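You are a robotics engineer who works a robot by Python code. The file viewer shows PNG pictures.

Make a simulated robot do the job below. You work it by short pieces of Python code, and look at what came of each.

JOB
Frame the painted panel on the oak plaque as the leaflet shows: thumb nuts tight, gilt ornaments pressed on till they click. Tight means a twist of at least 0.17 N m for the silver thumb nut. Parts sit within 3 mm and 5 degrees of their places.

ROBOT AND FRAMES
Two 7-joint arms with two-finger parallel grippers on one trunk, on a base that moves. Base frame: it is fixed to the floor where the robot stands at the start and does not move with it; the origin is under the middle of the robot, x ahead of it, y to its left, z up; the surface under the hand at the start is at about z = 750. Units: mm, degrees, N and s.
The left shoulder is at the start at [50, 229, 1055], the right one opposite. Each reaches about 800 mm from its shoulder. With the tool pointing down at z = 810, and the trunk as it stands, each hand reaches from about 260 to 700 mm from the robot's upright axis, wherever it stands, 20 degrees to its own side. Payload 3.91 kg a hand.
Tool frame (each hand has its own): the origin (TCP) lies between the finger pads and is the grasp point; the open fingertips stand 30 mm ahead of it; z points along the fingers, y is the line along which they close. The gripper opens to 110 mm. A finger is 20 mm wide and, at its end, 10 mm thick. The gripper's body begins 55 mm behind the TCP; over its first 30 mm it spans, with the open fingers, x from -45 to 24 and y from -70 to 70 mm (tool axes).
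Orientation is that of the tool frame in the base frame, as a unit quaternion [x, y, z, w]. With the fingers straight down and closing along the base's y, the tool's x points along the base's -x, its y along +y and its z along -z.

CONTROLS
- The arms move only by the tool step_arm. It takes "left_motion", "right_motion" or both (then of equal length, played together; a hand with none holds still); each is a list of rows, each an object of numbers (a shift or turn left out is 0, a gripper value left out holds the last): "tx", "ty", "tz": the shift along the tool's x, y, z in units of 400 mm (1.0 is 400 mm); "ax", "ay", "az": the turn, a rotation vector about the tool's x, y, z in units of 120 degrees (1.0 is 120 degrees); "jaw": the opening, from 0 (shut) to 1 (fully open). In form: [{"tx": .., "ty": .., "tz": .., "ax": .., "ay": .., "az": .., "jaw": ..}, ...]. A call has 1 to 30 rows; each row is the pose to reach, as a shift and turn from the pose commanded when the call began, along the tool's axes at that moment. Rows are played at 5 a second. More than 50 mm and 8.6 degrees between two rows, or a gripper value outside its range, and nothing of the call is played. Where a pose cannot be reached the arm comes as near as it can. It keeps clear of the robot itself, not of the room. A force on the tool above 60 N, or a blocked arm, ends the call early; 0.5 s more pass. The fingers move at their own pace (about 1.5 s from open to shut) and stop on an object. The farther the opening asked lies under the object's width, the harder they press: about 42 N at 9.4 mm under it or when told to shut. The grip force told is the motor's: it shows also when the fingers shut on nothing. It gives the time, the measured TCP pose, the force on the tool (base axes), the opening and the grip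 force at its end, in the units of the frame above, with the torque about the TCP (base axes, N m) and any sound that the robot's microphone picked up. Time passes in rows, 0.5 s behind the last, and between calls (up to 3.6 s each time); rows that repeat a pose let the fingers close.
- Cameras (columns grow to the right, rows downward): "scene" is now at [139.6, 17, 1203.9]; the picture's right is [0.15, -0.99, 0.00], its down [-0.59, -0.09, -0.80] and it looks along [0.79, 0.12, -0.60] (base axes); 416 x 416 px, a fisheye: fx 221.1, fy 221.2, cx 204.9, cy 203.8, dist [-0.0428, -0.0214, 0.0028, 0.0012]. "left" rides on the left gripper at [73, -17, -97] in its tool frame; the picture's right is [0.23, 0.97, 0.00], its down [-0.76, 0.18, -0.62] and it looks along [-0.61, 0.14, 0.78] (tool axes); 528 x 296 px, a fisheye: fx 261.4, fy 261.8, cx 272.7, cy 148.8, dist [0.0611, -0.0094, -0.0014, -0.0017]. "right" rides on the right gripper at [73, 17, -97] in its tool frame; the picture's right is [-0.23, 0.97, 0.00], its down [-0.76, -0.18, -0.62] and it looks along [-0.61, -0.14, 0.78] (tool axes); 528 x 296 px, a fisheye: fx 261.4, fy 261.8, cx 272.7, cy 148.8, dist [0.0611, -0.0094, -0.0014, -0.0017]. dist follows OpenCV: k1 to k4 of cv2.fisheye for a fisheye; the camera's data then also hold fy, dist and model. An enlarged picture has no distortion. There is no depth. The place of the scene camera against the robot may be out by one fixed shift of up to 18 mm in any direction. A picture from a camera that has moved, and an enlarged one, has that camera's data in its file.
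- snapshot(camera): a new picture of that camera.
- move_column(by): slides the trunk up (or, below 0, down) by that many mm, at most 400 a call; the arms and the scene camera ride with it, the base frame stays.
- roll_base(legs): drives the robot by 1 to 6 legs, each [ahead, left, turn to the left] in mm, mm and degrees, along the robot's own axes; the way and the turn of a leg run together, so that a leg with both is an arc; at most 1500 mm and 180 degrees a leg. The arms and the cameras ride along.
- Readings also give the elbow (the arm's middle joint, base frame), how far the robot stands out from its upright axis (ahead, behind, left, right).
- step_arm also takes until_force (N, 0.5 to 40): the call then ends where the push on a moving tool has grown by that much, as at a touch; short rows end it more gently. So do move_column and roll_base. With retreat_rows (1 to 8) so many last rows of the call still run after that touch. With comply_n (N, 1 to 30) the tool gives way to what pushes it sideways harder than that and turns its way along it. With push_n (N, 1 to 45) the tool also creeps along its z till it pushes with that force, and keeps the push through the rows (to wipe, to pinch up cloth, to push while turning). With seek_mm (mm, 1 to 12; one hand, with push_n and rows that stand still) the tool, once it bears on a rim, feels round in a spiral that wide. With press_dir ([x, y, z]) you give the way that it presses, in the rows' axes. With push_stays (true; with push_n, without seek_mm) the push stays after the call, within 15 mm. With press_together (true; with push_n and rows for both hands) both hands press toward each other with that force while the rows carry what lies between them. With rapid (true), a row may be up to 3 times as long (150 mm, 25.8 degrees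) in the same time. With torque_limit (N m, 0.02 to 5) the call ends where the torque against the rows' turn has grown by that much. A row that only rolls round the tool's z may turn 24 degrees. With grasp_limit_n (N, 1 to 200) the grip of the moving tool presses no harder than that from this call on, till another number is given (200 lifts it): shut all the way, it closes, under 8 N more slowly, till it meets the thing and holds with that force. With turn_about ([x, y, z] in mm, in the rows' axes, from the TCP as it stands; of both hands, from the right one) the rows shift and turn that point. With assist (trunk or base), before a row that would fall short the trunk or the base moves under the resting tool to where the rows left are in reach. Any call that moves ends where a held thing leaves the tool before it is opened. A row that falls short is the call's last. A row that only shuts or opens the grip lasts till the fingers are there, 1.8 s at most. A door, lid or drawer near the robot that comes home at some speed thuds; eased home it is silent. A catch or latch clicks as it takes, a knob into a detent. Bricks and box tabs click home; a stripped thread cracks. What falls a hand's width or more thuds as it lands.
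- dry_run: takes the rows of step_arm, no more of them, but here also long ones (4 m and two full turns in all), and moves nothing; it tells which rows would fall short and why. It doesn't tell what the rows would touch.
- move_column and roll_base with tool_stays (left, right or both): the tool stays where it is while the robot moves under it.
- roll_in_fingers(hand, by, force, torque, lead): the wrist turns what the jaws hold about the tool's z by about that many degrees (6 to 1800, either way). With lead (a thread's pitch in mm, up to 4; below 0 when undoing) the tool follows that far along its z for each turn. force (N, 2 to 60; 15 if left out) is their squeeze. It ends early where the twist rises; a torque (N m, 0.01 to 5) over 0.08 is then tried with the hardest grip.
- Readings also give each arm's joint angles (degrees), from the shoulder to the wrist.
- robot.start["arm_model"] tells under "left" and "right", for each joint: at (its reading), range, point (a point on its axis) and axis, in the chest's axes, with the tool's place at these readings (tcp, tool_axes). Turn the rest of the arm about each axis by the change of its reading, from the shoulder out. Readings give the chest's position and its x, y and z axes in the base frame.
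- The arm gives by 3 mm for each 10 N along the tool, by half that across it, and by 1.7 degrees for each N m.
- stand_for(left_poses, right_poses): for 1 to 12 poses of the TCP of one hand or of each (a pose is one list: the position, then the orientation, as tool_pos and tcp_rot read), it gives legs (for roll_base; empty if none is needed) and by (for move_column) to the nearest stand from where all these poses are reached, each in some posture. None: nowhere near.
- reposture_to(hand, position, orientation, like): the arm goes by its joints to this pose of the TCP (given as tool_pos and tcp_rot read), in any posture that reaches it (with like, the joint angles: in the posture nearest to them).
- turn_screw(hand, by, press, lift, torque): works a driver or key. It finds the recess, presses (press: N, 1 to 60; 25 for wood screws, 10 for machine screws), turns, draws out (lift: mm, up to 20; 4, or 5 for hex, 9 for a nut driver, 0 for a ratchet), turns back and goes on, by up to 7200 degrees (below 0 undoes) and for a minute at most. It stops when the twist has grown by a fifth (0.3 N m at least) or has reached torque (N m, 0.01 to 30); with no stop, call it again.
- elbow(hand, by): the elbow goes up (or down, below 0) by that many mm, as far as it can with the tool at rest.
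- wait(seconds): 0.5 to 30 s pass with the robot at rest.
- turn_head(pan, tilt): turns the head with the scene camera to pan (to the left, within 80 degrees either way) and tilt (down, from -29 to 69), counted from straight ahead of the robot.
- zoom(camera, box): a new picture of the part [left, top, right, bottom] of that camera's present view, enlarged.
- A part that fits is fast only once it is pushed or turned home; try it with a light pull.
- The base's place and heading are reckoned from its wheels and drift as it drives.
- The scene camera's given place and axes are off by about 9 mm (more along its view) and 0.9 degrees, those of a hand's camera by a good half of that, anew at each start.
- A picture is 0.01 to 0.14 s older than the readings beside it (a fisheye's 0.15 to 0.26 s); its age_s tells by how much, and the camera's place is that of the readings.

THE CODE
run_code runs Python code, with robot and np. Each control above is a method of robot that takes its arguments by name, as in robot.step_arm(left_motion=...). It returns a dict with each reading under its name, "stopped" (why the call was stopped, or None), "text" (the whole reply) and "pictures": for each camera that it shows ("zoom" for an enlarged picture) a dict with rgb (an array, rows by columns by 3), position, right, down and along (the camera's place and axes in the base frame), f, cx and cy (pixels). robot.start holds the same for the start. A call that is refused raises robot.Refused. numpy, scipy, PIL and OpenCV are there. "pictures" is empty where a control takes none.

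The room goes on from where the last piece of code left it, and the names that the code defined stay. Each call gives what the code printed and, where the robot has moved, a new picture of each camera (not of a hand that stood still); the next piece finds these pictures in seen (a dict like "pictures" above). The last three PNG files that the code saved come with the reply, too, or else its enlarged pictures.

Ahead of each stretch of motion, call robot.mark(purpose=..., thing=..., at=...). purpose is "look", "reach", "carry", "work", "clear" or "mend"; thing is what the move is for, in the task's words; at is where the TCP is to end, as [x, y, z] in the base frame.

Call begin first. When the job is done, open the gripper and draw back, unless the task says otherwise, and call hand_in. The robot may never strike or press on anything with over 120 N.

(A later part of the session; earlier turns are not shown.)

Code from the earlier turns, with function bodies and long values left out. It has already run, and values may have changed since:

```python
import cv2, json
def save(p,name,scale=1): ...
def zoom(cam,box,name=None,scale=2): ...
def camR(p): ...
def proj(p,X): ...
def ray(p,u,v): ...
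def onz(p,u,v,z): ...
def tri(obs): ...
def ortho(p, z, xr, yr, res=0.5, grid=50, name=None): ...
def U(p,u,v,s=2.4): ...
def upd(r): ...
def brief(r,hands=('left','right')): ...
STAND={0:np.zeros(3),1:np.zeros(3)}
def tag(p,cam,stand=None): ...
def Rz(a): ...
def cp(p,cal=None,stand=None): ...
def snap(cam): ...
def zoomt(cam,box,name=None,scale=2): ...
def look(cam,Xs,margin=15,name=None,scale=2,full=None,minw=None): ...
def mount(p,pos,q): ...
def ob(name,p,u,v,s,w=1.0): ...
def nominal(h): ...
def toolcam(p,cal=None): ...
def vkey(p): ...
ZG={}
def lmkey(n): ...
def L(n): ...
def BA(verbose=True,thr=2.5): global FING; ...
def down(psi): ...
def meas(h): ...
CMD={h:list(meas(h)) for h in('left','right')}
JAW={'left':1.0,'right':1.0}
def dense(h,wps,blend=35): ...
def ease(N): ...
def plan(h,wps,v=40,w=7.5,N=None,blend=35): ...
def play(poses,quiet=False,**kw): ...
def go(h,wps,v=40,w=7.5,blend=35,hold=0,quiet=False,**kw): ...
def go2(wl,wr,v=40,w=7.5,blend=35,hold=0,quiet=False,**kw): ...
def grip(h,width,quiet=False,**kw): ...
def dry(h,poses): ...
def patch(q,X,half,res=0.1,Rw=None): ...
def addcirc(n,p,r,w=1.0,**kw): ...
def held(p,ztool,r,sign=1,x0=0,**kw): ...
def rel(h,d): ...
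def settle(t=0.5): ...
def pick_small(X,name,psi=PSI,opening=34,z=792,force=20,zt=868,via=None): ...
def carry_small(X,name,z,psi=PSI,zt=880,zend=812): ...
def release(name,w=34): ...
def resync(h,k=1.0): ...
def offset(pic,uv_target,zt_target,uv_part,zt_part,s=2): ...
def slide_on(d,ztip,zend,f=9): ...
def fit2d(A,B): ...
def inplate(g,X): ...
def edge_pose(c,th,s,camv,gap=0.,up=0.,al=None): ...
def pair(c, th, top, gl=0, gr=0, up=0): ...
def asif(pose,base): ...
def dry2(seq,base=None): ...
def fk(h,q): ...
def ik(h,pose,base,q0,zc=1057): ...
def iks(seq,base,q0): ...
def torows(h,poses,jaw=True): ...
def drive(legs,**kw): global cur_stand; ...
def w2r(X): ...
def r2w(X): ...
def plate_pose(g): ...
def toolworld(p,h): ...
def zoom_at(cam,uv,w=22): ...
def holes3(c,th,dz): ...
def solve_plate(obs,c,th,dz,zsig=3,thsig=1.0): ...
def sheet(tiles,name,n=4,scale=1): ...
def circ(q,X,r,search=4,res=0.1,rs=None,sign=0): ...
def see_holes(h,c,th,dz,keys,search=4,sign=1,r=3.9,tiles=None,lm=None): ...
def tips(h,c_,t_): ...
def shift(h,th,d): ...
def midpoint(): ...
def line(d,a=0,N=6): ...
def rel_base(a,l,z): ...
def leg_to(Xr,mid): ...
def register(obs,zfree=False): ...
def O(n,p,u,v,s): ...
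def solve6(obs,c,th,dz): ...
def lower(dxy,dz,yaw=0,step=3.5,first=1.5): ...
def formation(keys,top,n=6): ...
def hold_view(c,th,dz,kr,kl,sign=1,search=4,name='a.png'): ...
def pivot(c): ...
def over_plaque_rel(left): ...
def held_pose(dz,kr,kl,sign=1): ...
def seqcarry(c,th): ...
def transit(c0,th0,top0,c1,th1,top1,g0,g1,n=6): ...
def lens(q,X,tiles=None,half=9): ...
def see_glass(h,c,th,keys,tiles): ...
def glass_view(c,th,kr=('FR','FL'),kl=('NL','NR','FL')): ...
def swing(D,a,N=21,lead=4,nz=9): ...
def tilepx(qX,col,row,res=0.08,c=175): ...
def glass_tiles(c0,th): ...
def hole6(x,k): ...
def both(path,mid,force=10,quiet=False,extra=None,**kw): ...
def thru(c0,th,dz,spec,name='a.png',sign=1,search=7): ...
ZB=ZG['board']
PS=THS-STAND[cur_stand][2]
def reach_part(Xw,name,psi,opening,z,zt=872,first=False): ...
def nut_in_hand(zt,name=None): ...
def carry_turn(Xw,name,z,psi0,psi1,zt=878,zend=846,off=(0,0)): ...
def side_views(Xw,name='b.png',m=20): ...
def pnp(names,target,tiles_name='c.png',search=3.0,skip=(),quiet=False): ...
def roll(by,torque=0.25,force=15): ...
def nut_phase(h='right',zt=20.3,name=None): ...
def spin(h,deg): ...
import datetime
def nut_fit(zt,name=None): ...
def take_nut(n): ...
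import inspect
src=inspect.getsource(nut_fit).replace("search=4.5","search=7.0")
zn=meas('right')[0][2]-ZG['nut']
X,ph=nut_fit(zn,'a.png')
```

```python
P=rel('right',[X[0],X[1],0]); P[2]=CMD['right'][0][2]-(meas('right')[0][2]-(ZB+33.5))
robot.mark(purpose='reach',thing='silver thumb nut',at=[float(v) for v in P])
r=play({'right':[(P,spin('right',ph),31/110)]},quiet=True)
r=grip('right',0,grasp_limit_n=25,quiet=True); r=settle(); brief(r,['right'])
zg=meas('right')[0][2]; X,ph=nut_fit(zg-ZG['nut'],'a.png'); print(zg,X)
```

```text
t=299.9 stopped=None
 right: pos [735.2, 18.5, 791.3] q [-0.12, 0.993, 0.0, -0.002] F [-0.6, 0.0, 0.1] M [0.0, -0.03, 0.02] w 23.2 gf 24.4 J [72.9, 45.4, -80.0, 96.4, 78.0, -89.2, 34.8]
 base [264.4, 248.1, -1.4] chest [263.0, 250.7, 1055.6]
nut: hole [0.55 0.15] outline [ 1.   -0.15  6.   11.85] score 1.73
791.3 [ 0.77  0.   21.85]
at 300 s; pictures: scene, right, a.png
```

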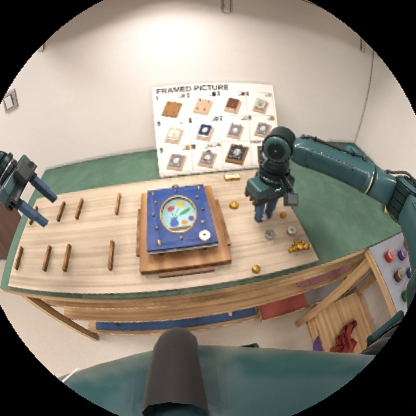

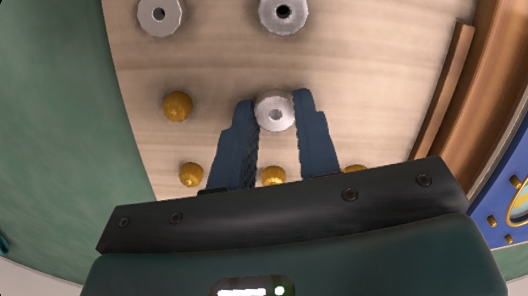

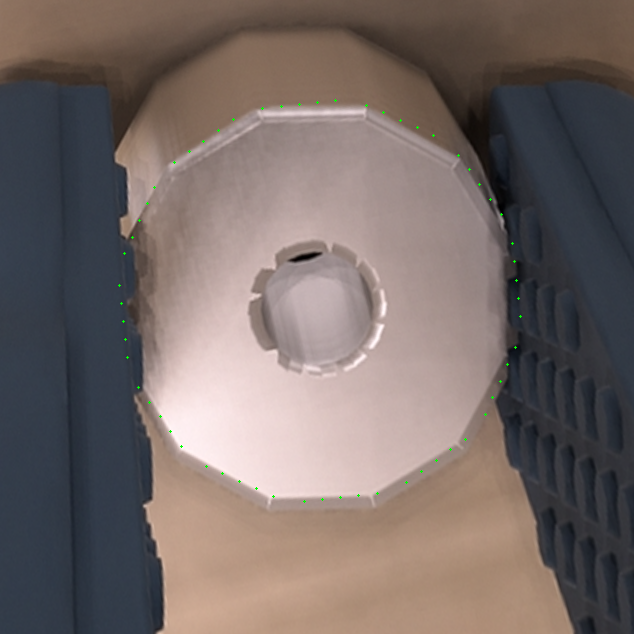

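```python
nutc=X.copy(); zbot=zg-ZB
print(dry('right',[(w2r(L('stT_FL'))+[0,0,zbot+4],down(PS+15))]))
r=carry_turn(L('stT_FL'),'silver thumb nut',ZG['stT']+zbot+4,PS+15,PS+15,off=nutc[:2],zend=841)
t,obs=pnp(['peg_T','peg_B','peg_L1','peg_L2','peg_L3','peg_R1','peg_R2','peg_R3','stT_NL','stT_FR'],'stT_FL')
X,ph=nut_fit(zg-ZG['nut'],'a.png')
```

```text
every row is in reach
{'stopped': None, 'text': 'every row is in reach', 'every row is in reach': '', 'pictures': {}}
t=303.5 stopped=None
 right: pos [833.1, 287.7, 856.1] q [-0.115, 0.993, 0.001, 0.004] F [-1.0, -0.6, -0.8] M [0.01, 0.01, -0.01] w 23.2 gf 24.1 J [85.3, -10.6, -79.9, 37.3, 78.4, -92.6, 32.3]
 base [264.4, 248.1, -1.4] chest [263.0, 250.7, 1056.0]
peg_T [ 1.38 -1.44] 2.12 | peg_L1 [ 1.02 -0.96] 2.0 | peg_R1 [ 1.14 -2.1 ] 1.77 | stT_FR [ 2.04 -1.38] 1.77 | 
fit [ 0.58 -0.75  1.45 -0.01  0.04  0.19] res [ 0.11  0.08  0.01 -0.05  0.23  0.22 -0.93 -0.37]
target in tool [ 1.55  1.62 36.51]
nut: hole [ 0.25 -0.65] outline [ 0.55 -0.2   1.5  12.  ] score 1.69
at 303 s; pictures: scene, right, c.png, a.png
```

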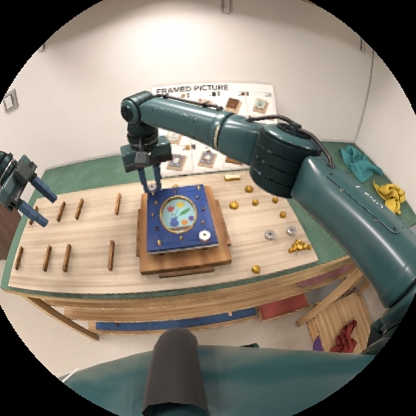

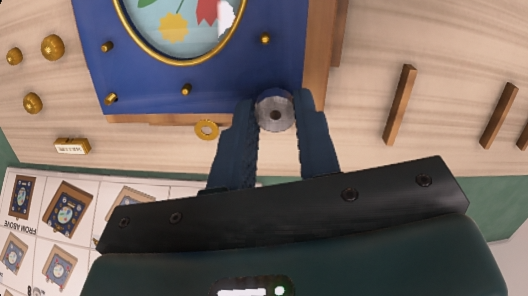

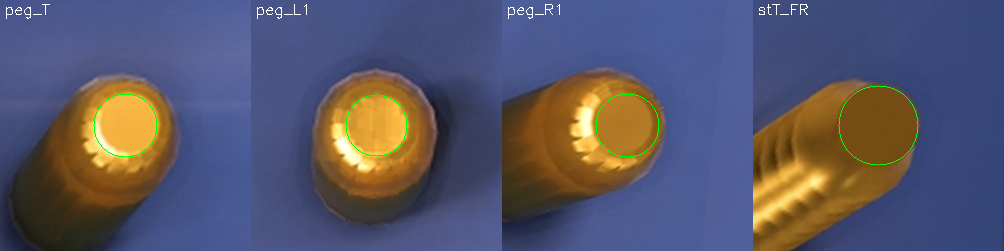

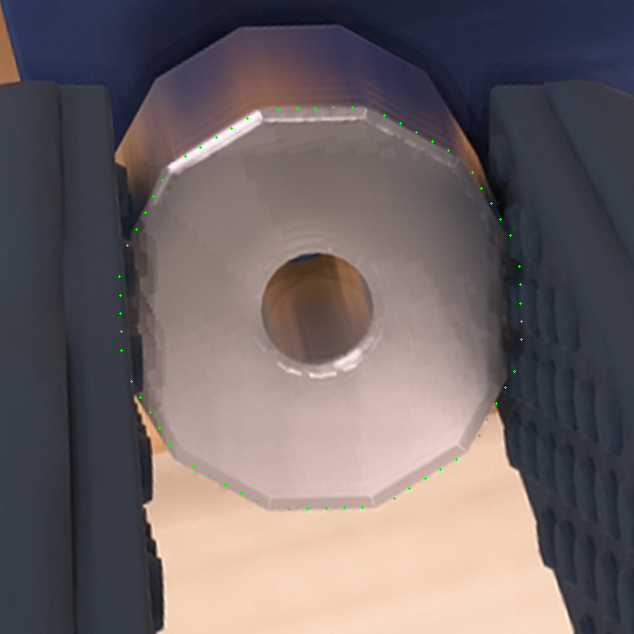

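```python
def lower(t,c,depth,uf=4,step=1.5,**kw):
    d=np.array([t[0]-c[0],t[1]-c[1],0.]); P=rel('right',d); R=CMD['right'][1]; j=JAW['right']
    n=int(np.ceil(depth/step))
    rows=[(P,R,j),(P,R,j)]+[(P-[0,0,depth*(i+1)/n],R,j) for i in range(n)]
    r=play({'right':rows},until_force=uf,**kw); return r
nutc=np.array([0.6,-0.1])
r=lower(t,nutc,t[2]-zbot+6.5)
r=settle(); brief(r,['right'])
t,obs=pnp(['peg_T','peg_B','peg_L1','peg_L2','peg_L3','peg_R1','peg_R2','peg_R3','stT_NL','stT_FR'],'stT_FL')
p=zoomt('right',[230,62,318,150],'a.png',1)
```

```text
t=305.8 stopped=stopped in row 9 (right hand): the force on the tool changed by as much as was asked; the commanded pose now lies on the row's line, as far along as the tool got
 right: pos [830.7, 289.5, 849.5] q [-0.115, 0.993, 0.001, 0.003] F [-0.3, 0.3, -0.7] M [-0.01, -0.03, 0.0] w 22.3 gf 23.2 J [84.6, -10.3, -79.9, 38.1, 77.9, -92.3, 32.9]
 base [264.4, 248.1, -1.4] chest [263.0, 250.7, 1056.0]
 right joints allow a turn about the tool's z of: [140.0, -200.0]
 stopped in row 9 (right hand): the force on the tool changed by as much as was asked; the commanded pose now lies on the row's line, as far along as the tool got
t=306.3 stopped=None
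 right: pos [830.4, 289.7, 849.8] q [-0.115, 0.993, 0.001, 0.003] F [1.5, -0.4, 0.3] M [0.01, -0.06, 0.01] w 22.3 gf 22.7 J [84.5, -10.1, -79.9, 38.8, 77.8, -92.3, 33.3]
 base [264.5, 248.1, -1.4] chest [263.2, 250.6, 1056.0]
peg_T [ 0.24 -0.36] 2.06 | peg_L1 [ 0.06 -0.18] 1.83 | peg_R1 [ 0.24 -0.9 ] 1.78 | stT_FR [ 0.96 -0.06] 1.83 | 
fit [-0.23  0.02  0.77 -0.01  0.05  0.21] res [ 0.07  0.13  0.02 -0.06  0.27  0.2  -0.97 -0.37]
target in tool [-0.13  0.   30.9 ]
at 306 s; pictures: scene, right, c.png, a.png
```

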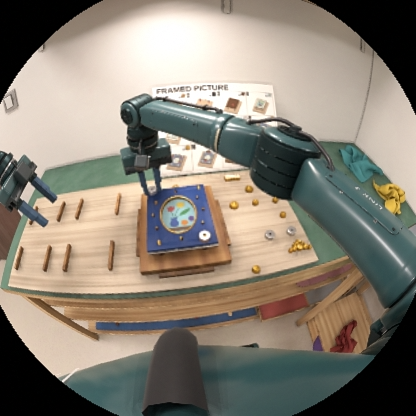

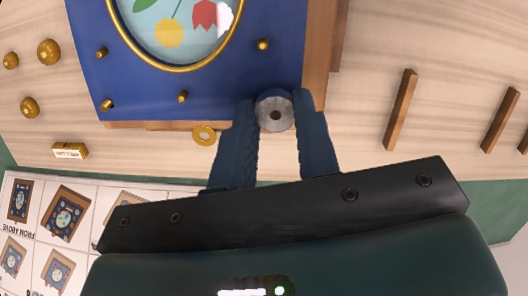

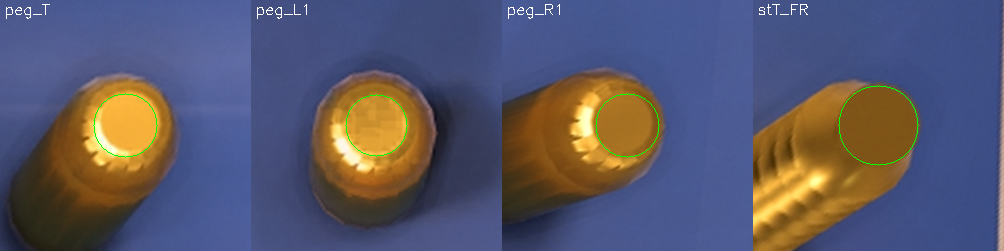

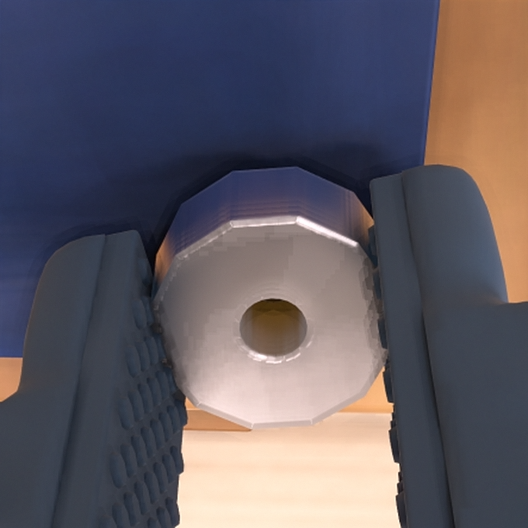

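```python
X,ph=nut_fit(zg-ZG['nut'],'b.png')
r=lower(t,nutc,4.5,uf=4,step=0.9)
r=settle(); brief(r,['right'])
t,obs=pnp(['peg_T','peg_L1','peg_R1','stT_FR'],'stT_FL',tiles_name=None)
p=zoomt('right',[230,62,318,150],'a.png',1)
```

```text
nut: hole [-0.25 -0.35] outline [ 0.35  0.1   7.5  12.  ] score 1.85
t=308.2 stopped=stopped in row 7 (right hand): the force on the tool changed by as much as was asked; the commanded pose now lies on the row's line, as far along as the tool got
 right: pos [830.6, 289.5, 846.1] q [-0.116, 0.993, 0.003, 0.003] F [2.0, 1.8, 0.6] M [0.07, 0.0, -0.04] w 22.3 gf 22.2 J [84.1, -10.1, -79.8, 38.5, 77.7, -91.9, 32.9]
 base [264.4, 248.1, -1.4] chest [263.2, 250.8, 1056.0]
 right joints allow a turn about the tool's z of: [140.0, -200.0]
 stopped in row 7 (right hand): the force on the tool changed by as much as was asked; the commanded pose now lies on the row's line, as far along as the tool got
t=308.7 stopped=None
 right: pos [830.6, 289.5, 846.1] q [-0.114, 0.993, 0.003, 0.003] F [2.9, 1.2, 0.5] M [0.1, 0.0, 0.02] w 22.3 gf 22.0 J [84.1, -10.1, -79.8, 38.5, 77.7, -91.9, 33.0]
 base [264.4, 248.1, -1.4] chest [263.1, 250.8, 1056.0]
peg_T [-0.12 -0.54] 2.0 | peg_L1 [-0.3  -0.24] 1.87 | peg_R1 [-0.24 -1.02] 1.77 | stT_FR [ 0.48 -0.24] 1.86 | 
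fit [-0.62 -0.09  0.87 -0.    0.05  0.16] res [ 0.1   0.1   0.01 -0.06  0.24  0.22 -0.97 -0.33]
target in tool [ 0.41  0.12 27.1 ]
at 309 s; pictures: scene, right, b.png, a.png
```

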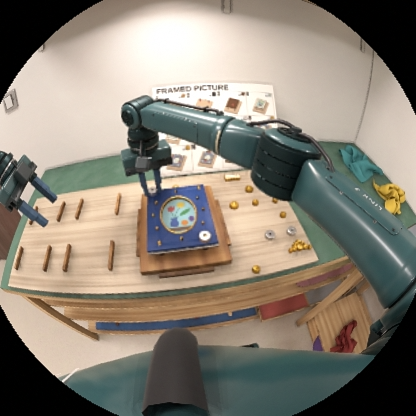

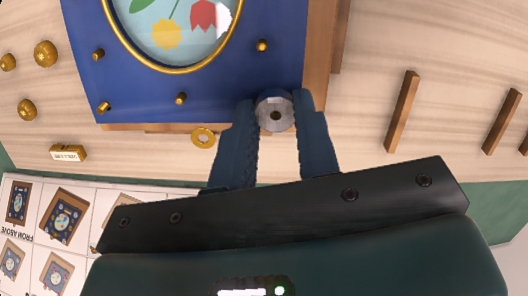

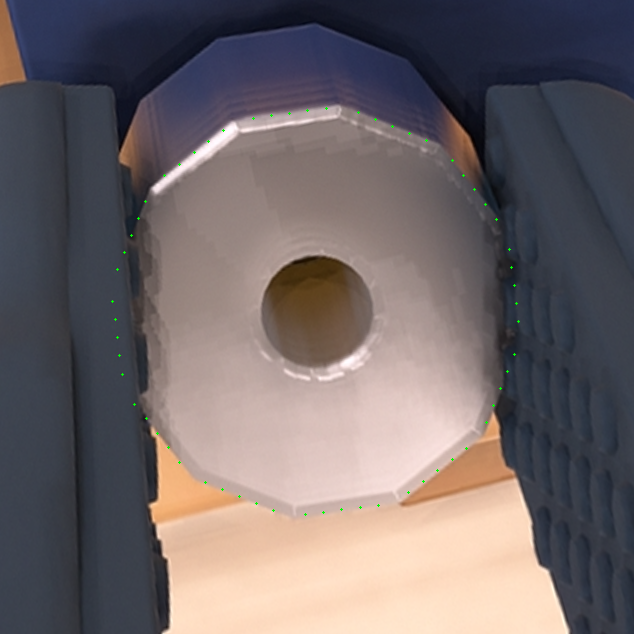

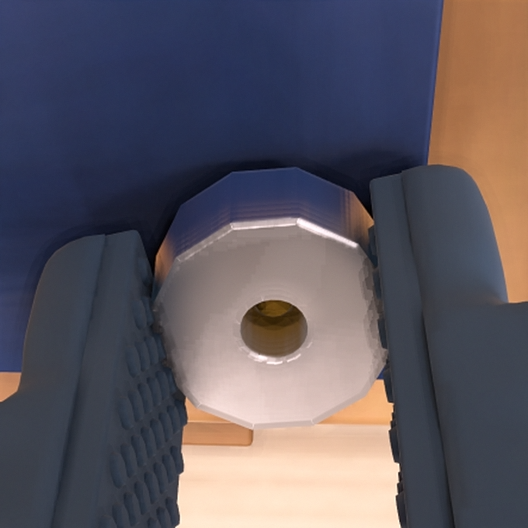

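```python
p=CMD['right'][0]; robot.mark(purpose='work',thing='silver thumb nut',at=[float(p[0]),float(p[1]),843.0])
r=roll(1440)
```

```text
time_s: 375.1
right_tool_pos: [831.4, 290.6, 842.1]
right_tcp_rot: [0.772, -0.635, -0.005, 0.002]
right_force: [0.3, 0.0, -0.1]
right_mean force: [0.12, 0.11, 0.22]
right_moment: [0.02, 0.01, -0.02]
right_gripper_width: 35.7
right_finger_force: 0.0
right_joint angles: [81.5, -11.5, -73.0, 36.4, 70.6, -94.3, -56.6]
fingers rolled: 993.0
strokes: 7
at 375 s; pictures: scene, right
```

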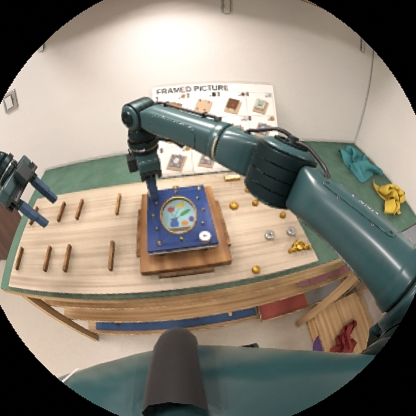

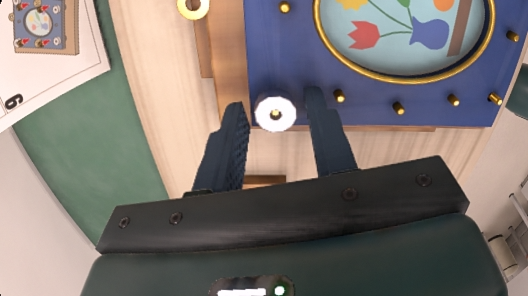

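```python
r=roll(900)
```

```text
time_s: 420.8
right_tool_pos: [830.4, 290.3, 842.4]
right_tcp_rot: [0.366, 0.931, 0.004, -0.005]
right_force: [0.5, 0.3, -0.6]
right_mean force: [-0.03, -0.1, 0.07]
right_moment: [0.01, -0.03, -0.02]
right_gripper_width: 36.5
right_finger_force: 0.0
right_joint angles: [75.2, -13.9, -54.9, 37.2, 50.7, -99.6, 84.5]
fingers rolled: 528.0
strokes: 6
stopped: the twist at the wrist rose to the torque asked for
at 421 s; pictures: scene, right
```

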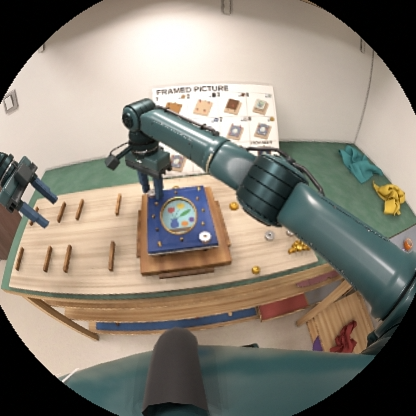

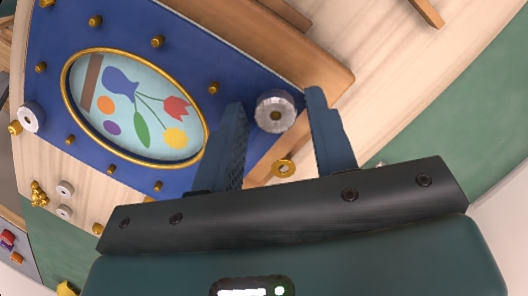

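```python
def take_nut(n,psi=None):
    psi=PS+15 if psi is None else psi
    r=reach_part(L(n),'silver thumb nut',psi,44,ZB+34.5,zt=876)
    zn=meas('right')[0][2]-ZG['nut']; X,ph=nut_fit(zn,'b.png')
    if np.abs(X[:2]).max()>6.8: raise RuntimeError('nut not centred')
    P=rel('right',[X[0],X[1],0]); P[2]=CMD['right'][0][2]-(meas('right')[0][2]-(ZB+33.5))
    r=play({'right':[(P,spin('right',ph),31/110)]},quiet=True)
    r=grip('right',0,grasp_limit_n=25,quiet=True); r=settle(); brief(r,['right'])
    zg=meas('right')[0][2]; X,ph=nut_fit(zg-ZG['nut'],'a.png'); return zg,X
X,ph=nut_fit(meas('right')[0][2]-821.0,'c.png')
zg,nutc=take_nut('nut_1')
```

```text
nut: hole [-0.35  0.45] outline [ 0.1 -0.  -7.5 12. ] score 2.74
t=424.4 stopped=None
 right: pos [678.1, 23.6, 792.5] q [-0.118, 0.993, 0.0, 0.002] F [0.1, 0.3, 0.7] M [0.02, 0.02, 0.01] w 44.7 gf 0.0 J [65.8, 51.0, -74.3, 110.7, 74.6, -91.9, 42.4]
 base [264.4, 248.1, -1.4] chest [262.0, 249.8, 1058.0]
nut: hole [ 2.45 -1.45] outline [ 2.45 -1.9   0.   11.85] score 1.76
t=426.5 stopped=None
 right: pos [676.0, 21.0, 791.2] q [-0.118, 0.993, 0.0, 0.002] F [-0.6, 0.8, -0.5] M [0.03, 0.01, 0.02] w 22.9 gf 24.9 J [65.5, 51.5, -74.3, 111.1, 74.5, -91.6, 42.3]
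 base [264.4, 248.1, -1.4] chest [262.0, 249.8, 1058.0]
nut: hole [0.55 0.25] outline [ 0.85  0.7  -1.5  11.85] score 1.68
at 427 s; pictures: scene, right, c.png, b.png, a.png
```

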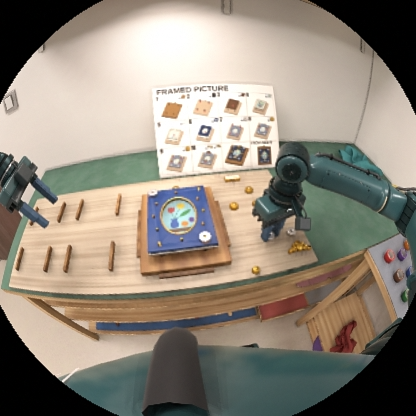

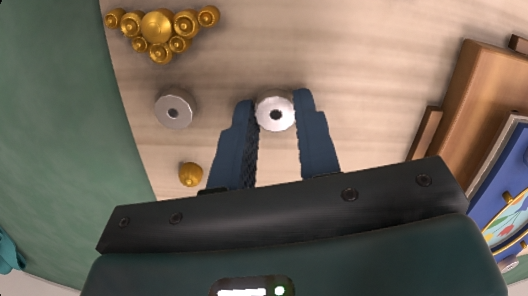

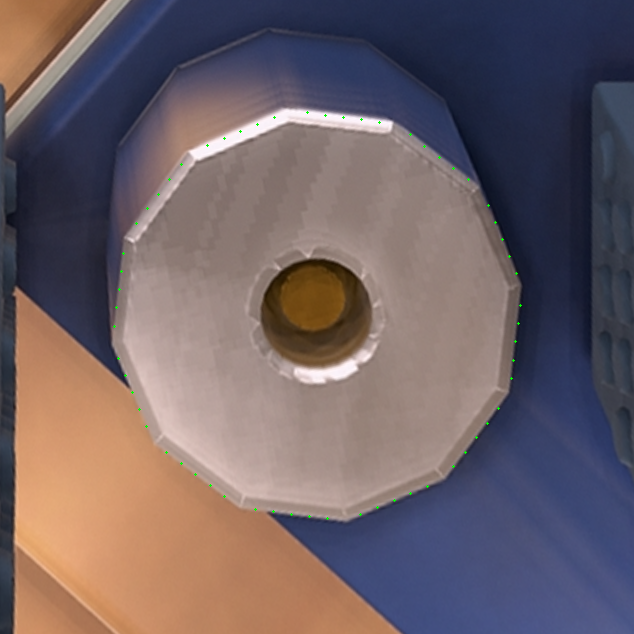

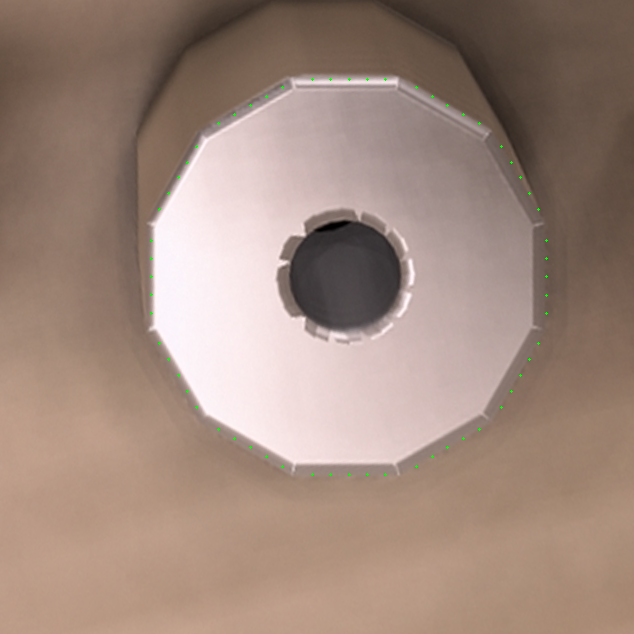

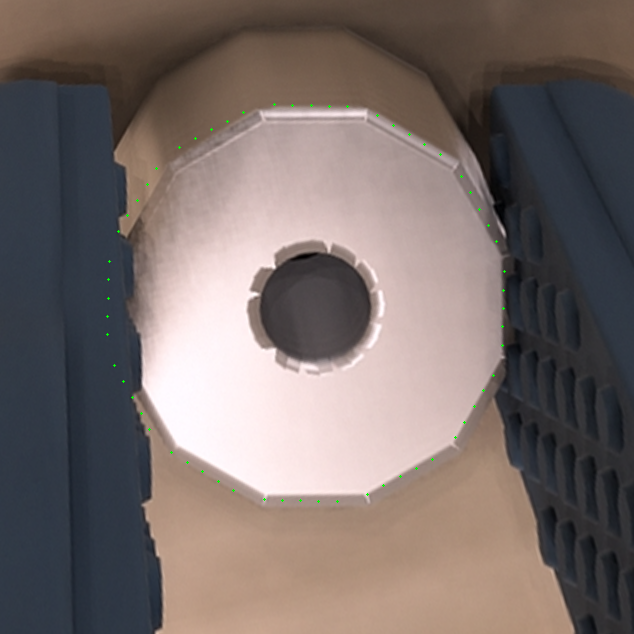

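```python
nutc=np.array([0.6,0.1]); zbot=zg-ZB
r=carry_turn(L('stT_NL'),'silver thumb nut',ZG['stT']+zbot+4,PS+15,PS+15,off=nutc[:2],zend=843)
t,obs=pnp(['peg_T','peg_B','peg_L1','peg_L2','peg_L3','peg_R1','peg_R2','peg_R3','stT_FR'],'stT_NL')
```

```text
t=429.8 stopped=None
 right: pos [671.3, 282.5, 854.9] q [-0.118, 0.993, 0.002, -0.001] F [-0.7, -1.0, 0.3] M [0.02, 0.01, 0.01] w 22.9 gf 24.7 J [79.1, 7.7, -80.2, 92.7, 79.7, -98.6, 68.3]
 base [264.4, 248.1, -1.4] chest [262.0, 250.9, 1056.7]
peg_T [ 2.52 -1.68] 0.63 | peg_B [-0.96  0.18] 2.84 | peg_L1 [-1.5  -0.84] 0.4 | peg_L2 [2.99 1.56] 0.3 | peg_L3 [-1.14  0.3 ] 2.35 | peg_R1 [2.7  2.87] 1.2 | peg_R2 [-0.24 -0.12] 1.73 | peg_R3 [-0.12 -0.36] 1.81 | stT_FR [ 2.4 -0.6] 0.44 | 
fit [-1.28  0.34  0.44 -0.16 -0.01  0.13] res [-0.1   0.1   0.03  0.17 -0.02  0.01  0.09 -0.32]
target in tool [ 1.01  0.18 36.34]
at 430 s; pictures: scene, right, c.png
```

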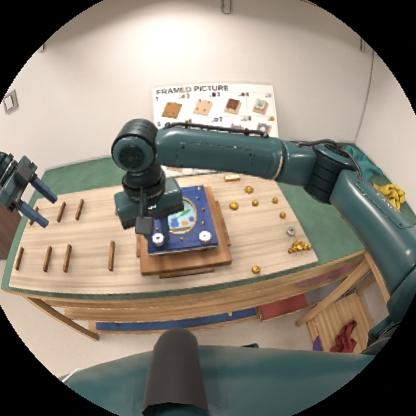

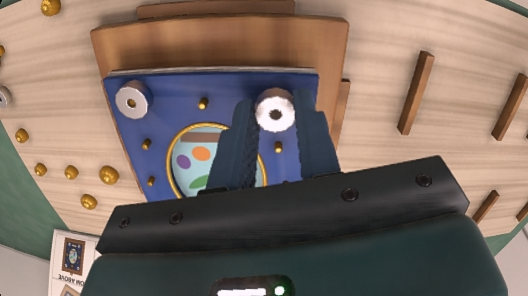

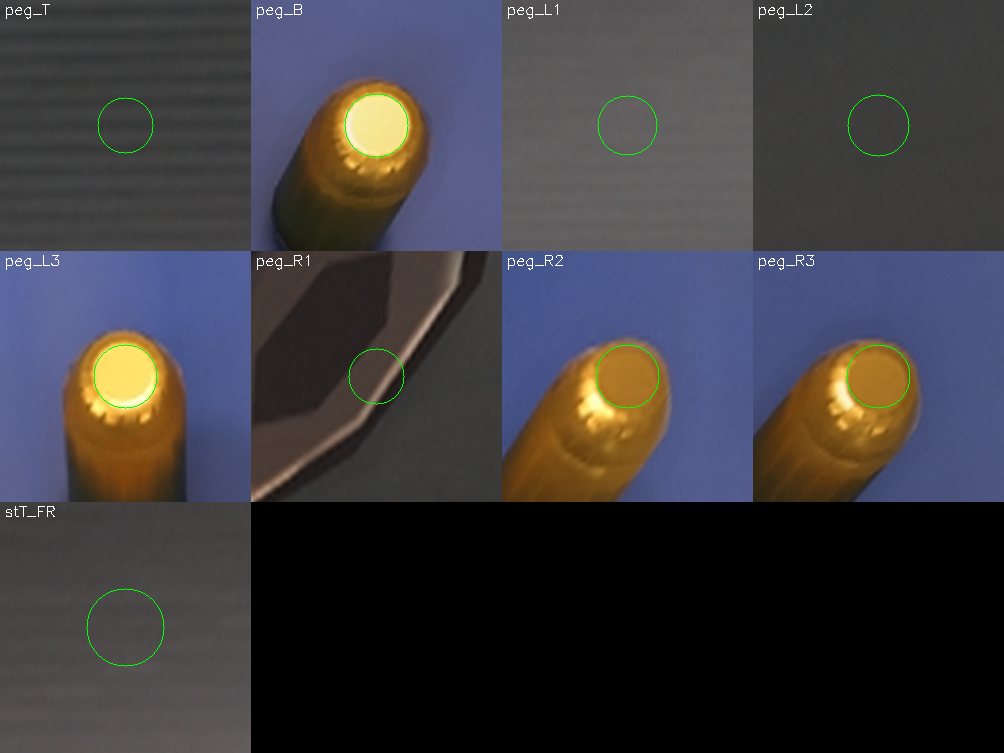

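```python
r=lower(t,nutc,t[2]-zbot+6.5,step=1.2)
r=settle(); brief(r,['right'])
t,obs=pnp(['peg_B','peg_L3','peg_R2','peg_R3'],'stT_NL')
p=zoomt('right',[230,62,318,150],'a.png',1)
```

```text
t=432.5 stopped=stopped in row 11 (right hand): the force on the tool changed by as much as was asked; the commanded pose now lies on the row's line, as far along as the tool got
 right: pos [670.5, 282.0, 847.0] q [-0.117, 0.993, 0.002, -0.002] F [-0.4, 0.5, 0.6] M [0.03, 0.03, 0.0] w 22.3 gf 21.5 J [78.4, 7.9, -81.3, 92.7, 79.0, -97.4, 68.2]
 base [264.4, 248.1, -1.4] chest [261.8, 250.1, 1061.4]
 right joints allow a turn about the tool's z of: [110.0, -240.0]
 stopped in row 11 (right hand): the force on the tool changed by as much as was asked; the commanded pose now lies on the row's line, as far along as the tool got
t=433.0 stopped=None
 right: pos [670.5, 282.0, 847.0] q [-0.117, 0.993, 0.002, -0.002] F [-0.2, 0.3, -0.4] M [-0.02, 0.05, -0.03] w 22.3 gf 21.4 J [78.4, 7.9, -81.3, 92.7, 79.0, -97.4, 68.2]
 base [264.4, 248.1, -1.4] chest [261.8, 250.1, 1061.4]
peg_B [-1.08  0.18] 2.7 | peg_L3 [-1.2   0.18] 2.28 | peg_R2 [-0.6  -0.24] 1.73 | peg_R3 [-0.42 -0.36] 1.79 | 
fit [-1.29  0.25  0.32 -0.14 -0.01  0.04] res [-0.14  0.07  0.03  0.14  0.03  0.04  0.06 -0.29]
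target in tool [ 0.1   0.45 28.55]
at 433 s; pictures: scene, right, c.png, a.png
```

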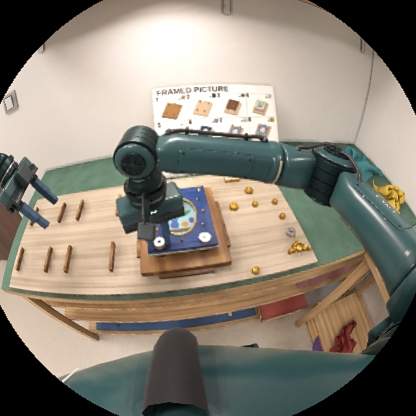

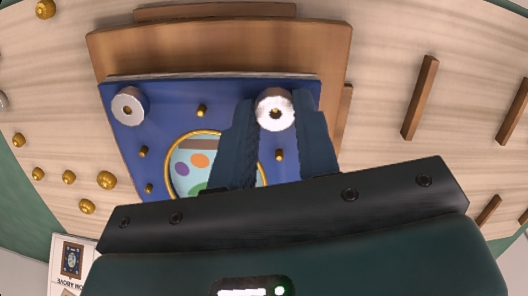

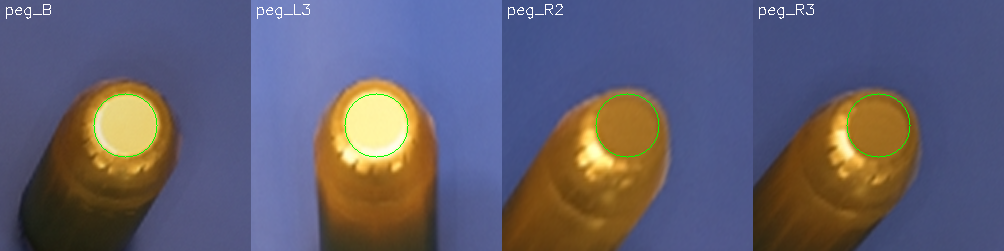

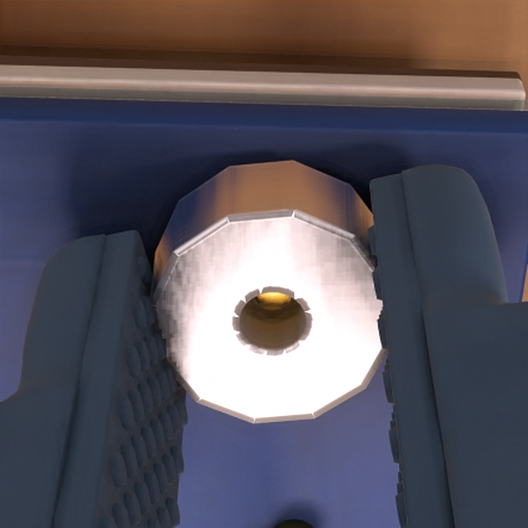

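```python
p=CMD['right'][0]; robot.mark(purpose='work',thing='silver thumb nut',at=[float(p[0]),float(p[1]),843.0])
r=roll(1800)
if not r['stopped'] and 'rose' not in r['text']:
    print('---'); 
    if meas('right')[0][2]>841.0: r=roll(900)
```

```text
time_s: 499.2
right_tool_pos: [670.5, 280.9, 840.3]
right_tcp_rot: [0.63, 0.777, 0.003, 0.002]
right_force: [0.4, -0.2, 0.7]
right_mean force: [-0.14, -0.04, 0.15]
right_moment: [0.02, -0.01, -0.01]
right_gripper_width: 35.7
right_finger_force: 0.0
right_joint angles: [59.9, 2.0, -61.5, 93.2, 57.7, -115.0, 152.3]
fingers rolled: 1170.0
strokes: 8
---
at 499 s; pictures: scene, right
```

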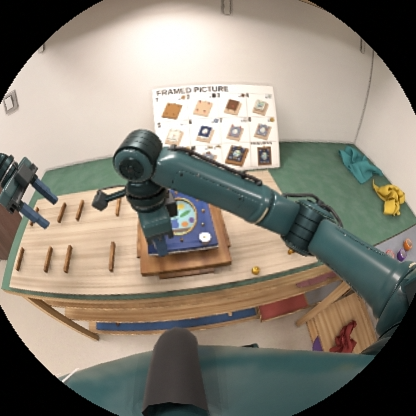

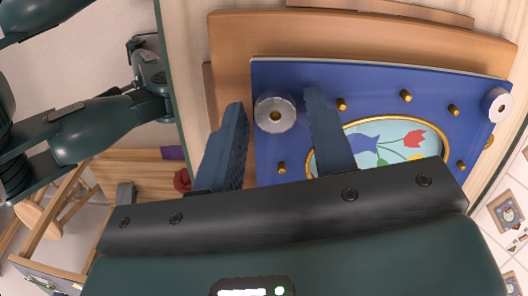

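```python
t,obs=pnp(['peg_B','peg_L3','peg_L2','peg_L1'],'stT_NL')
print('tips above mat',t[2]+8.5-30)
up=max(0,25.0-t[2])
if up>1.0:
    r=play({'right':[(CMD['right'][0]+[0,0,up],CMD['right'][1],JAW['right'])]},quiet=True)
r=roll(900)
```

```text
peg_B [-0.66  0.24] 1.97 | peg_L3 [-0.9   0.24] 2.16 | peg_L2 [-1.26  0.12] 2.36 | peg_L1 [-1.02  0.3 ] 1.92 | 
fit [-0.79 -0.11 -0.4  -0.01 -0.03  0.09] res [-0.06 -0.02 -0.02  0.07  0.31 -0.09 -0.13  0.04]
target in tool [ 1.25  0.28 22.58]
tips above mat 1.0761677377573307
time_s: 539.9
right_tool_pos: [669.5, 281.0, 843.1]
right_tcp_rot: [0.012, 1.0, 0.0, -0.001]
right_force: [-1.1, 0.8, -1.0]
right_mean force: [-0.07, 0.03, 0.1]
right_moment: [0.0, -0.02, 0.01]
right_gripper_width: 36.4
right_finger_force: 0.1
right_joint angles: [63.5, 3.6, -65.3, 92.8, 62.8, -111.7, 77.9]
fingers rolled: 334.0
strokes: 5
stopped: the twist at the wrist rose to the torque asked for
at 540 s; pictures: scene, right, c.png
```

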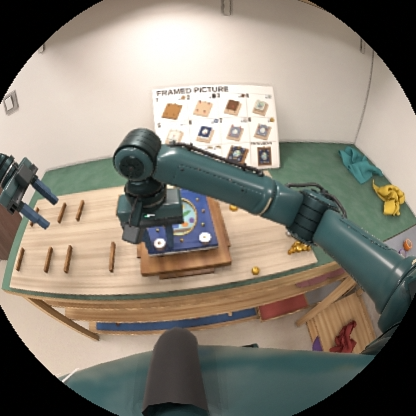

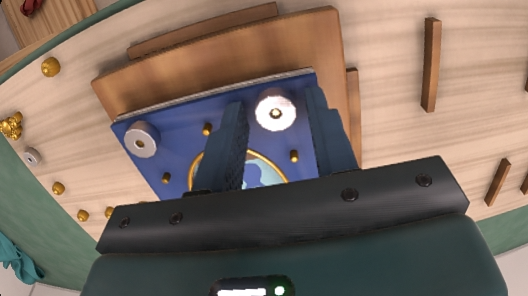

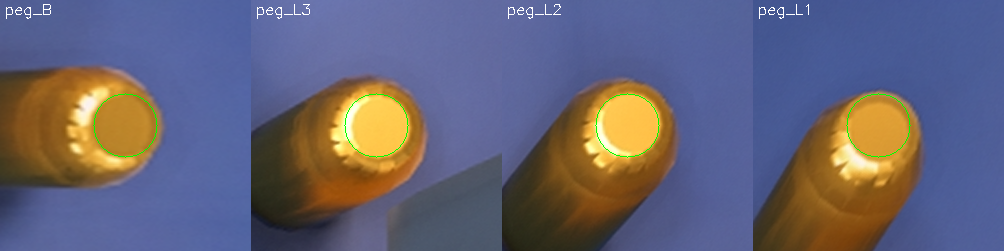

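```python
X,ph=nut_fit(meas('right')[0][2]-821.0,'c.png')
zg,nutc=take_nut('nut_4')
```

```text
nut: hole [0.95 0.25] outline [ 0.95  0.25  7.5  11.85] score 2.6
t=543.6 stopped=None
 right: pos [677.0, -41.2, 793.4] q [-0.117, 0.993, 0.0, -0.002] F [-0.4, -0.5, -0.1] M [-0.02, 0.0, -0.01] w 44.2 gf 0.1 J [68.2, 60.2, -77.8, 109.2, 77.8, -87.3, 33.2]
 base [264.4, 248.1, -1.4] chest [262.6, 249.9, 1061.2]
nut: hole [ 3.25 -0.25] outline [ 3.55 -0.7   0.   11.85] score 1.92
t=545.8 stopped=None
 right: pos [674.6, -41.0, 791.7] q [-0.117, 0.993, -0.001, -0.002] F [0.3, 0.2, 0.3] M [0.01, 0.0, -0.03] w 22.9 gf 24.9 J [67.8, 60.8, -77.8, 109.9, 77.5, -86.9, 33.3]
 base [264.4, 248.1, -1.4] chest [262.6, 249.9, 1061.2]
nut: hole [-0.45  0.15] outline [-0.    0.    1.5  11.85] score 1.9
at 546 s; pictures: scene, right, c.png, b.png, a.png
```

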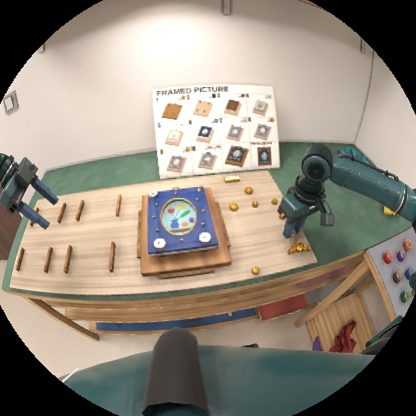

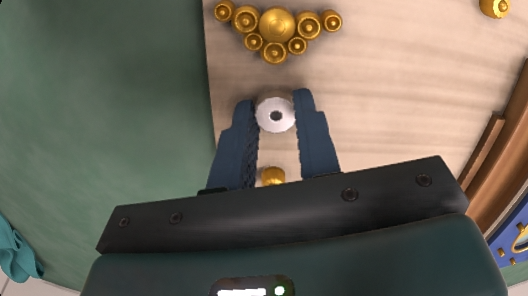

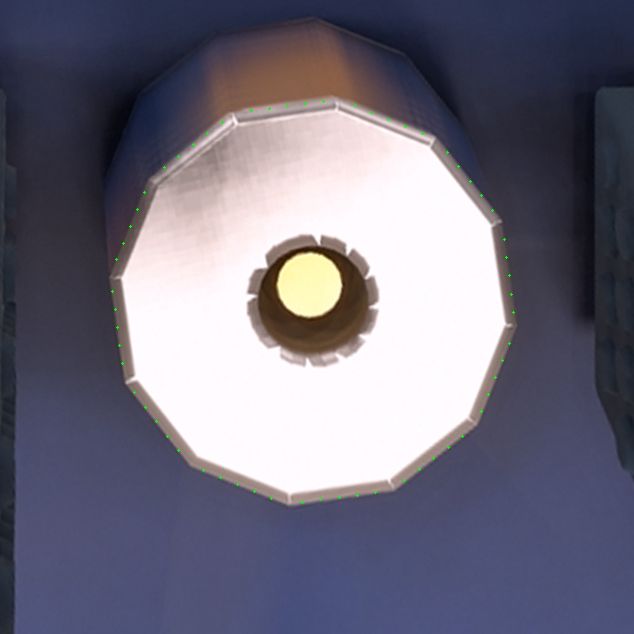

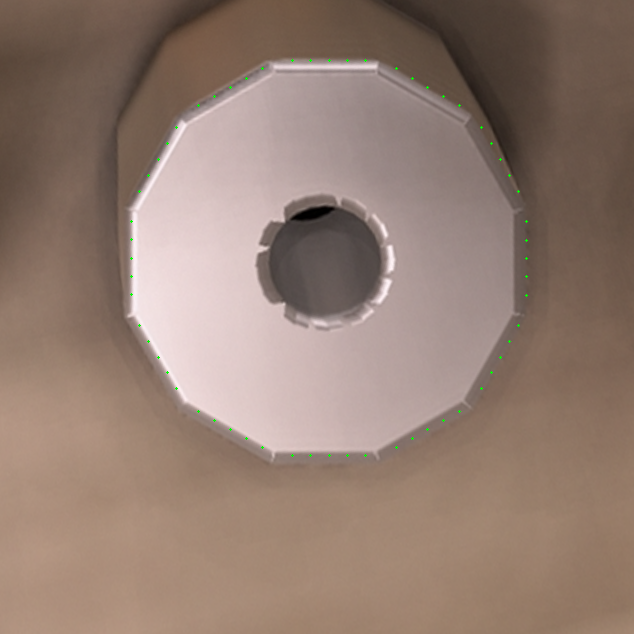

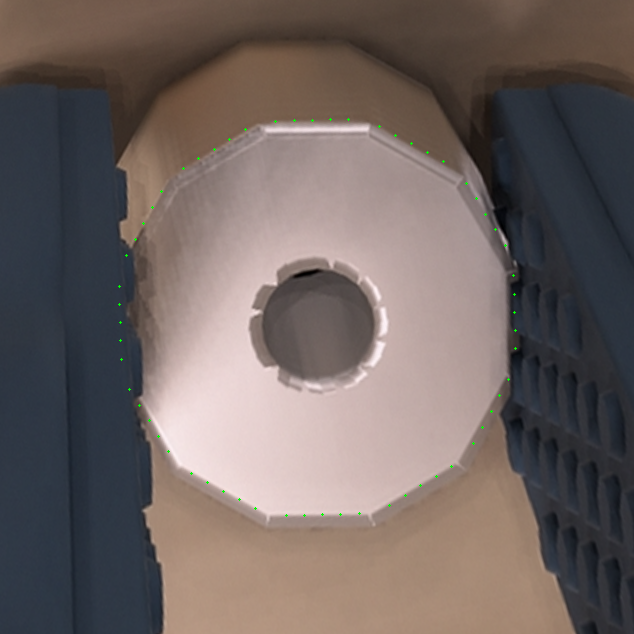

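```python
pc1=zoomt('right',[200,0,352,76],'b.png',1.5); pc1_pose=meas('right')
nutc=np.array([-0.4,0.0]); zbot=zg-ZB
r=carry_turn(L('stT_FR'),'silver thumb nut',ZG['stT']+zbot+4,PS+15,PS+15,off=nutc[:2],zend=843)
t,obs=pnp(['peg_T','peg_L1','peg_L2','peg_R1','peg_R2'],'stT_FR')
```

```text
t=549.2 stopped=None
 right: pos [825.9, 172.3, 856.8] q [-0.115, 0.993, 0.002, 0.003] F [0.3, -0.4, -0.2] M [-0.01, 0.01, 0.0] w 22.9 gf 23.9 J [81.9, 12.5, -78.4, 62.9, 78.4, -94.7, 34.2]
 base [264.4, 248.1, -1.4] chest [262.6, 249.9, 1061.7]
peg_T [ 0.54 -0.18] 1.98 | peg_L1 [0.12 0.48] 1.93 | peg_L2 [-0.36  0.24] 2.56 | peg_R1 [ 0.36 -0.66] 1.65 | 
fit [-0.12 -0.68  1.46  0.   -0.03  0.13] res [ 0.09 -0.   -0.18 -0.03  0.09  0.06 -0.01 -0.06]
target in tool [-0.57 -3.1  37.21]
at 549 s; pictures: scene, right, b.png, c.png
```

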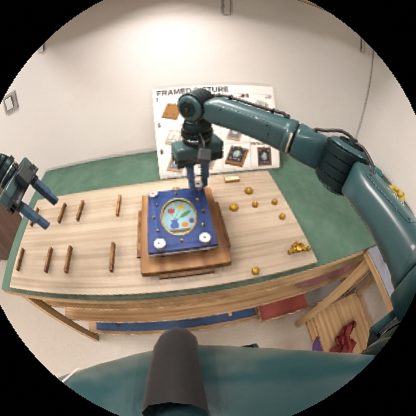

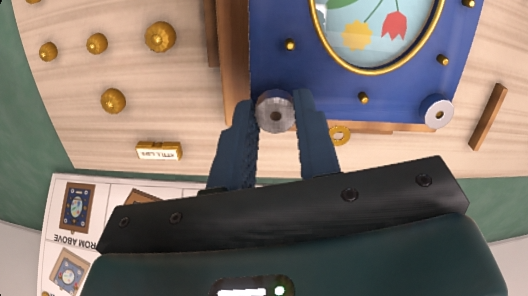

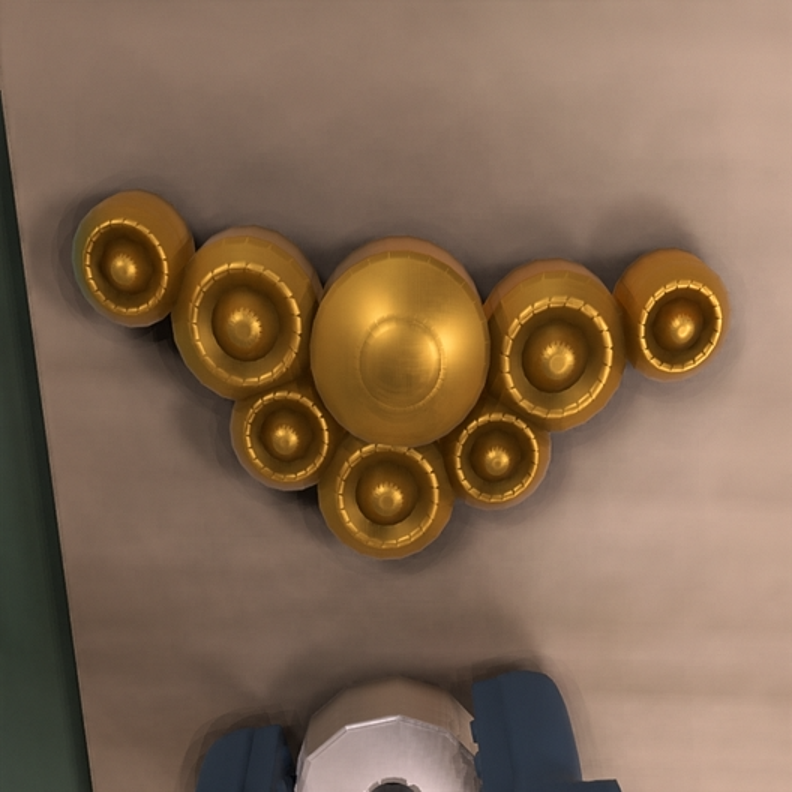

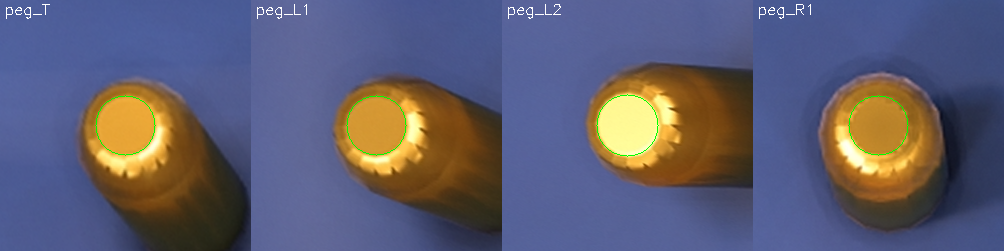

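```python
pn1=zoomt('right',[125,125,195,175]); pn1_pose=meas('right'); pn1_t=t.copy()
t2=t+np.array([-0.5,0.2,0])
r=lower(t2,nutc,t[2]-zbot+6.5,step=1.2)
r=settle(); brief(r,['right'])
t,obs=pnp(['peg_T','peg_L1','peg_L2','peg_R1'],'stT_FR',tiles_name=None)
p=zoomt('right',[230,62,318,150],'a.png',1); save(pn1,'b.png',1)
```

```text
t=552.4 stopped=stopped in row 11 (right hand): the force on the tool changed by as much as was asked; the commanded pose now lies on the row's line, as far along as the tool got
 right: pos [827.7, 168.9, 845.3] q [-0.115, 0.993, 0.003, 0.003] F [0.3, 1.0, 0.0] M [0.07, 0.04, 0.02] w 23.3 gf 24.7 J [80.9, 12.8, -78.5, 62.7, 77.9, -93.8, 33.7]
 base [264.4, 248.1, -1.4] chest [262.6, 249.9, 1061.7]
 right joints allow a turn about the tool's z of: [140.0, -200.0]
 stopped in row 11 (right hand): the force on the tool changed by as much as was asked; the commanded pose now lies on the row's line, as far along as the tool got
t=552.9 stopped=None
 right: pos [827.7, 168.9, 845.3] q [-0.115, 0.993, 0.003, 0.003] F [-0.1, -0.1, 0.2] M [0.05, 0.02, 0.0] w 23.0 gf 24.3 J [80.9, 12.8, -78.5, 62.7, 77.9, -93.8, 33.7]
 base [264.4, 248.1, -1.4] chest [262.6, 249.9, 1061.7]
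peg_T [ 0.42 -1.5 ] 1.91 | peg_L1 [ 0.48 -1.2 ] 1.89 | peg_L2 [ 0.48 -1.5 ] 2.46 | peg_R1 [ 0.48 -1.38] 1.63 | 
fit [ 0.49 -1.35 -0.06  0.01 -0.04  0.01] res [ 0.13  0.04 -0.27 -0.03  0.09 -0.01  0.02 -0.  ]
target in tool [-0.09 -0.18 27.24]
at 553 s; pictures: scene, right, a.png, b.png
```

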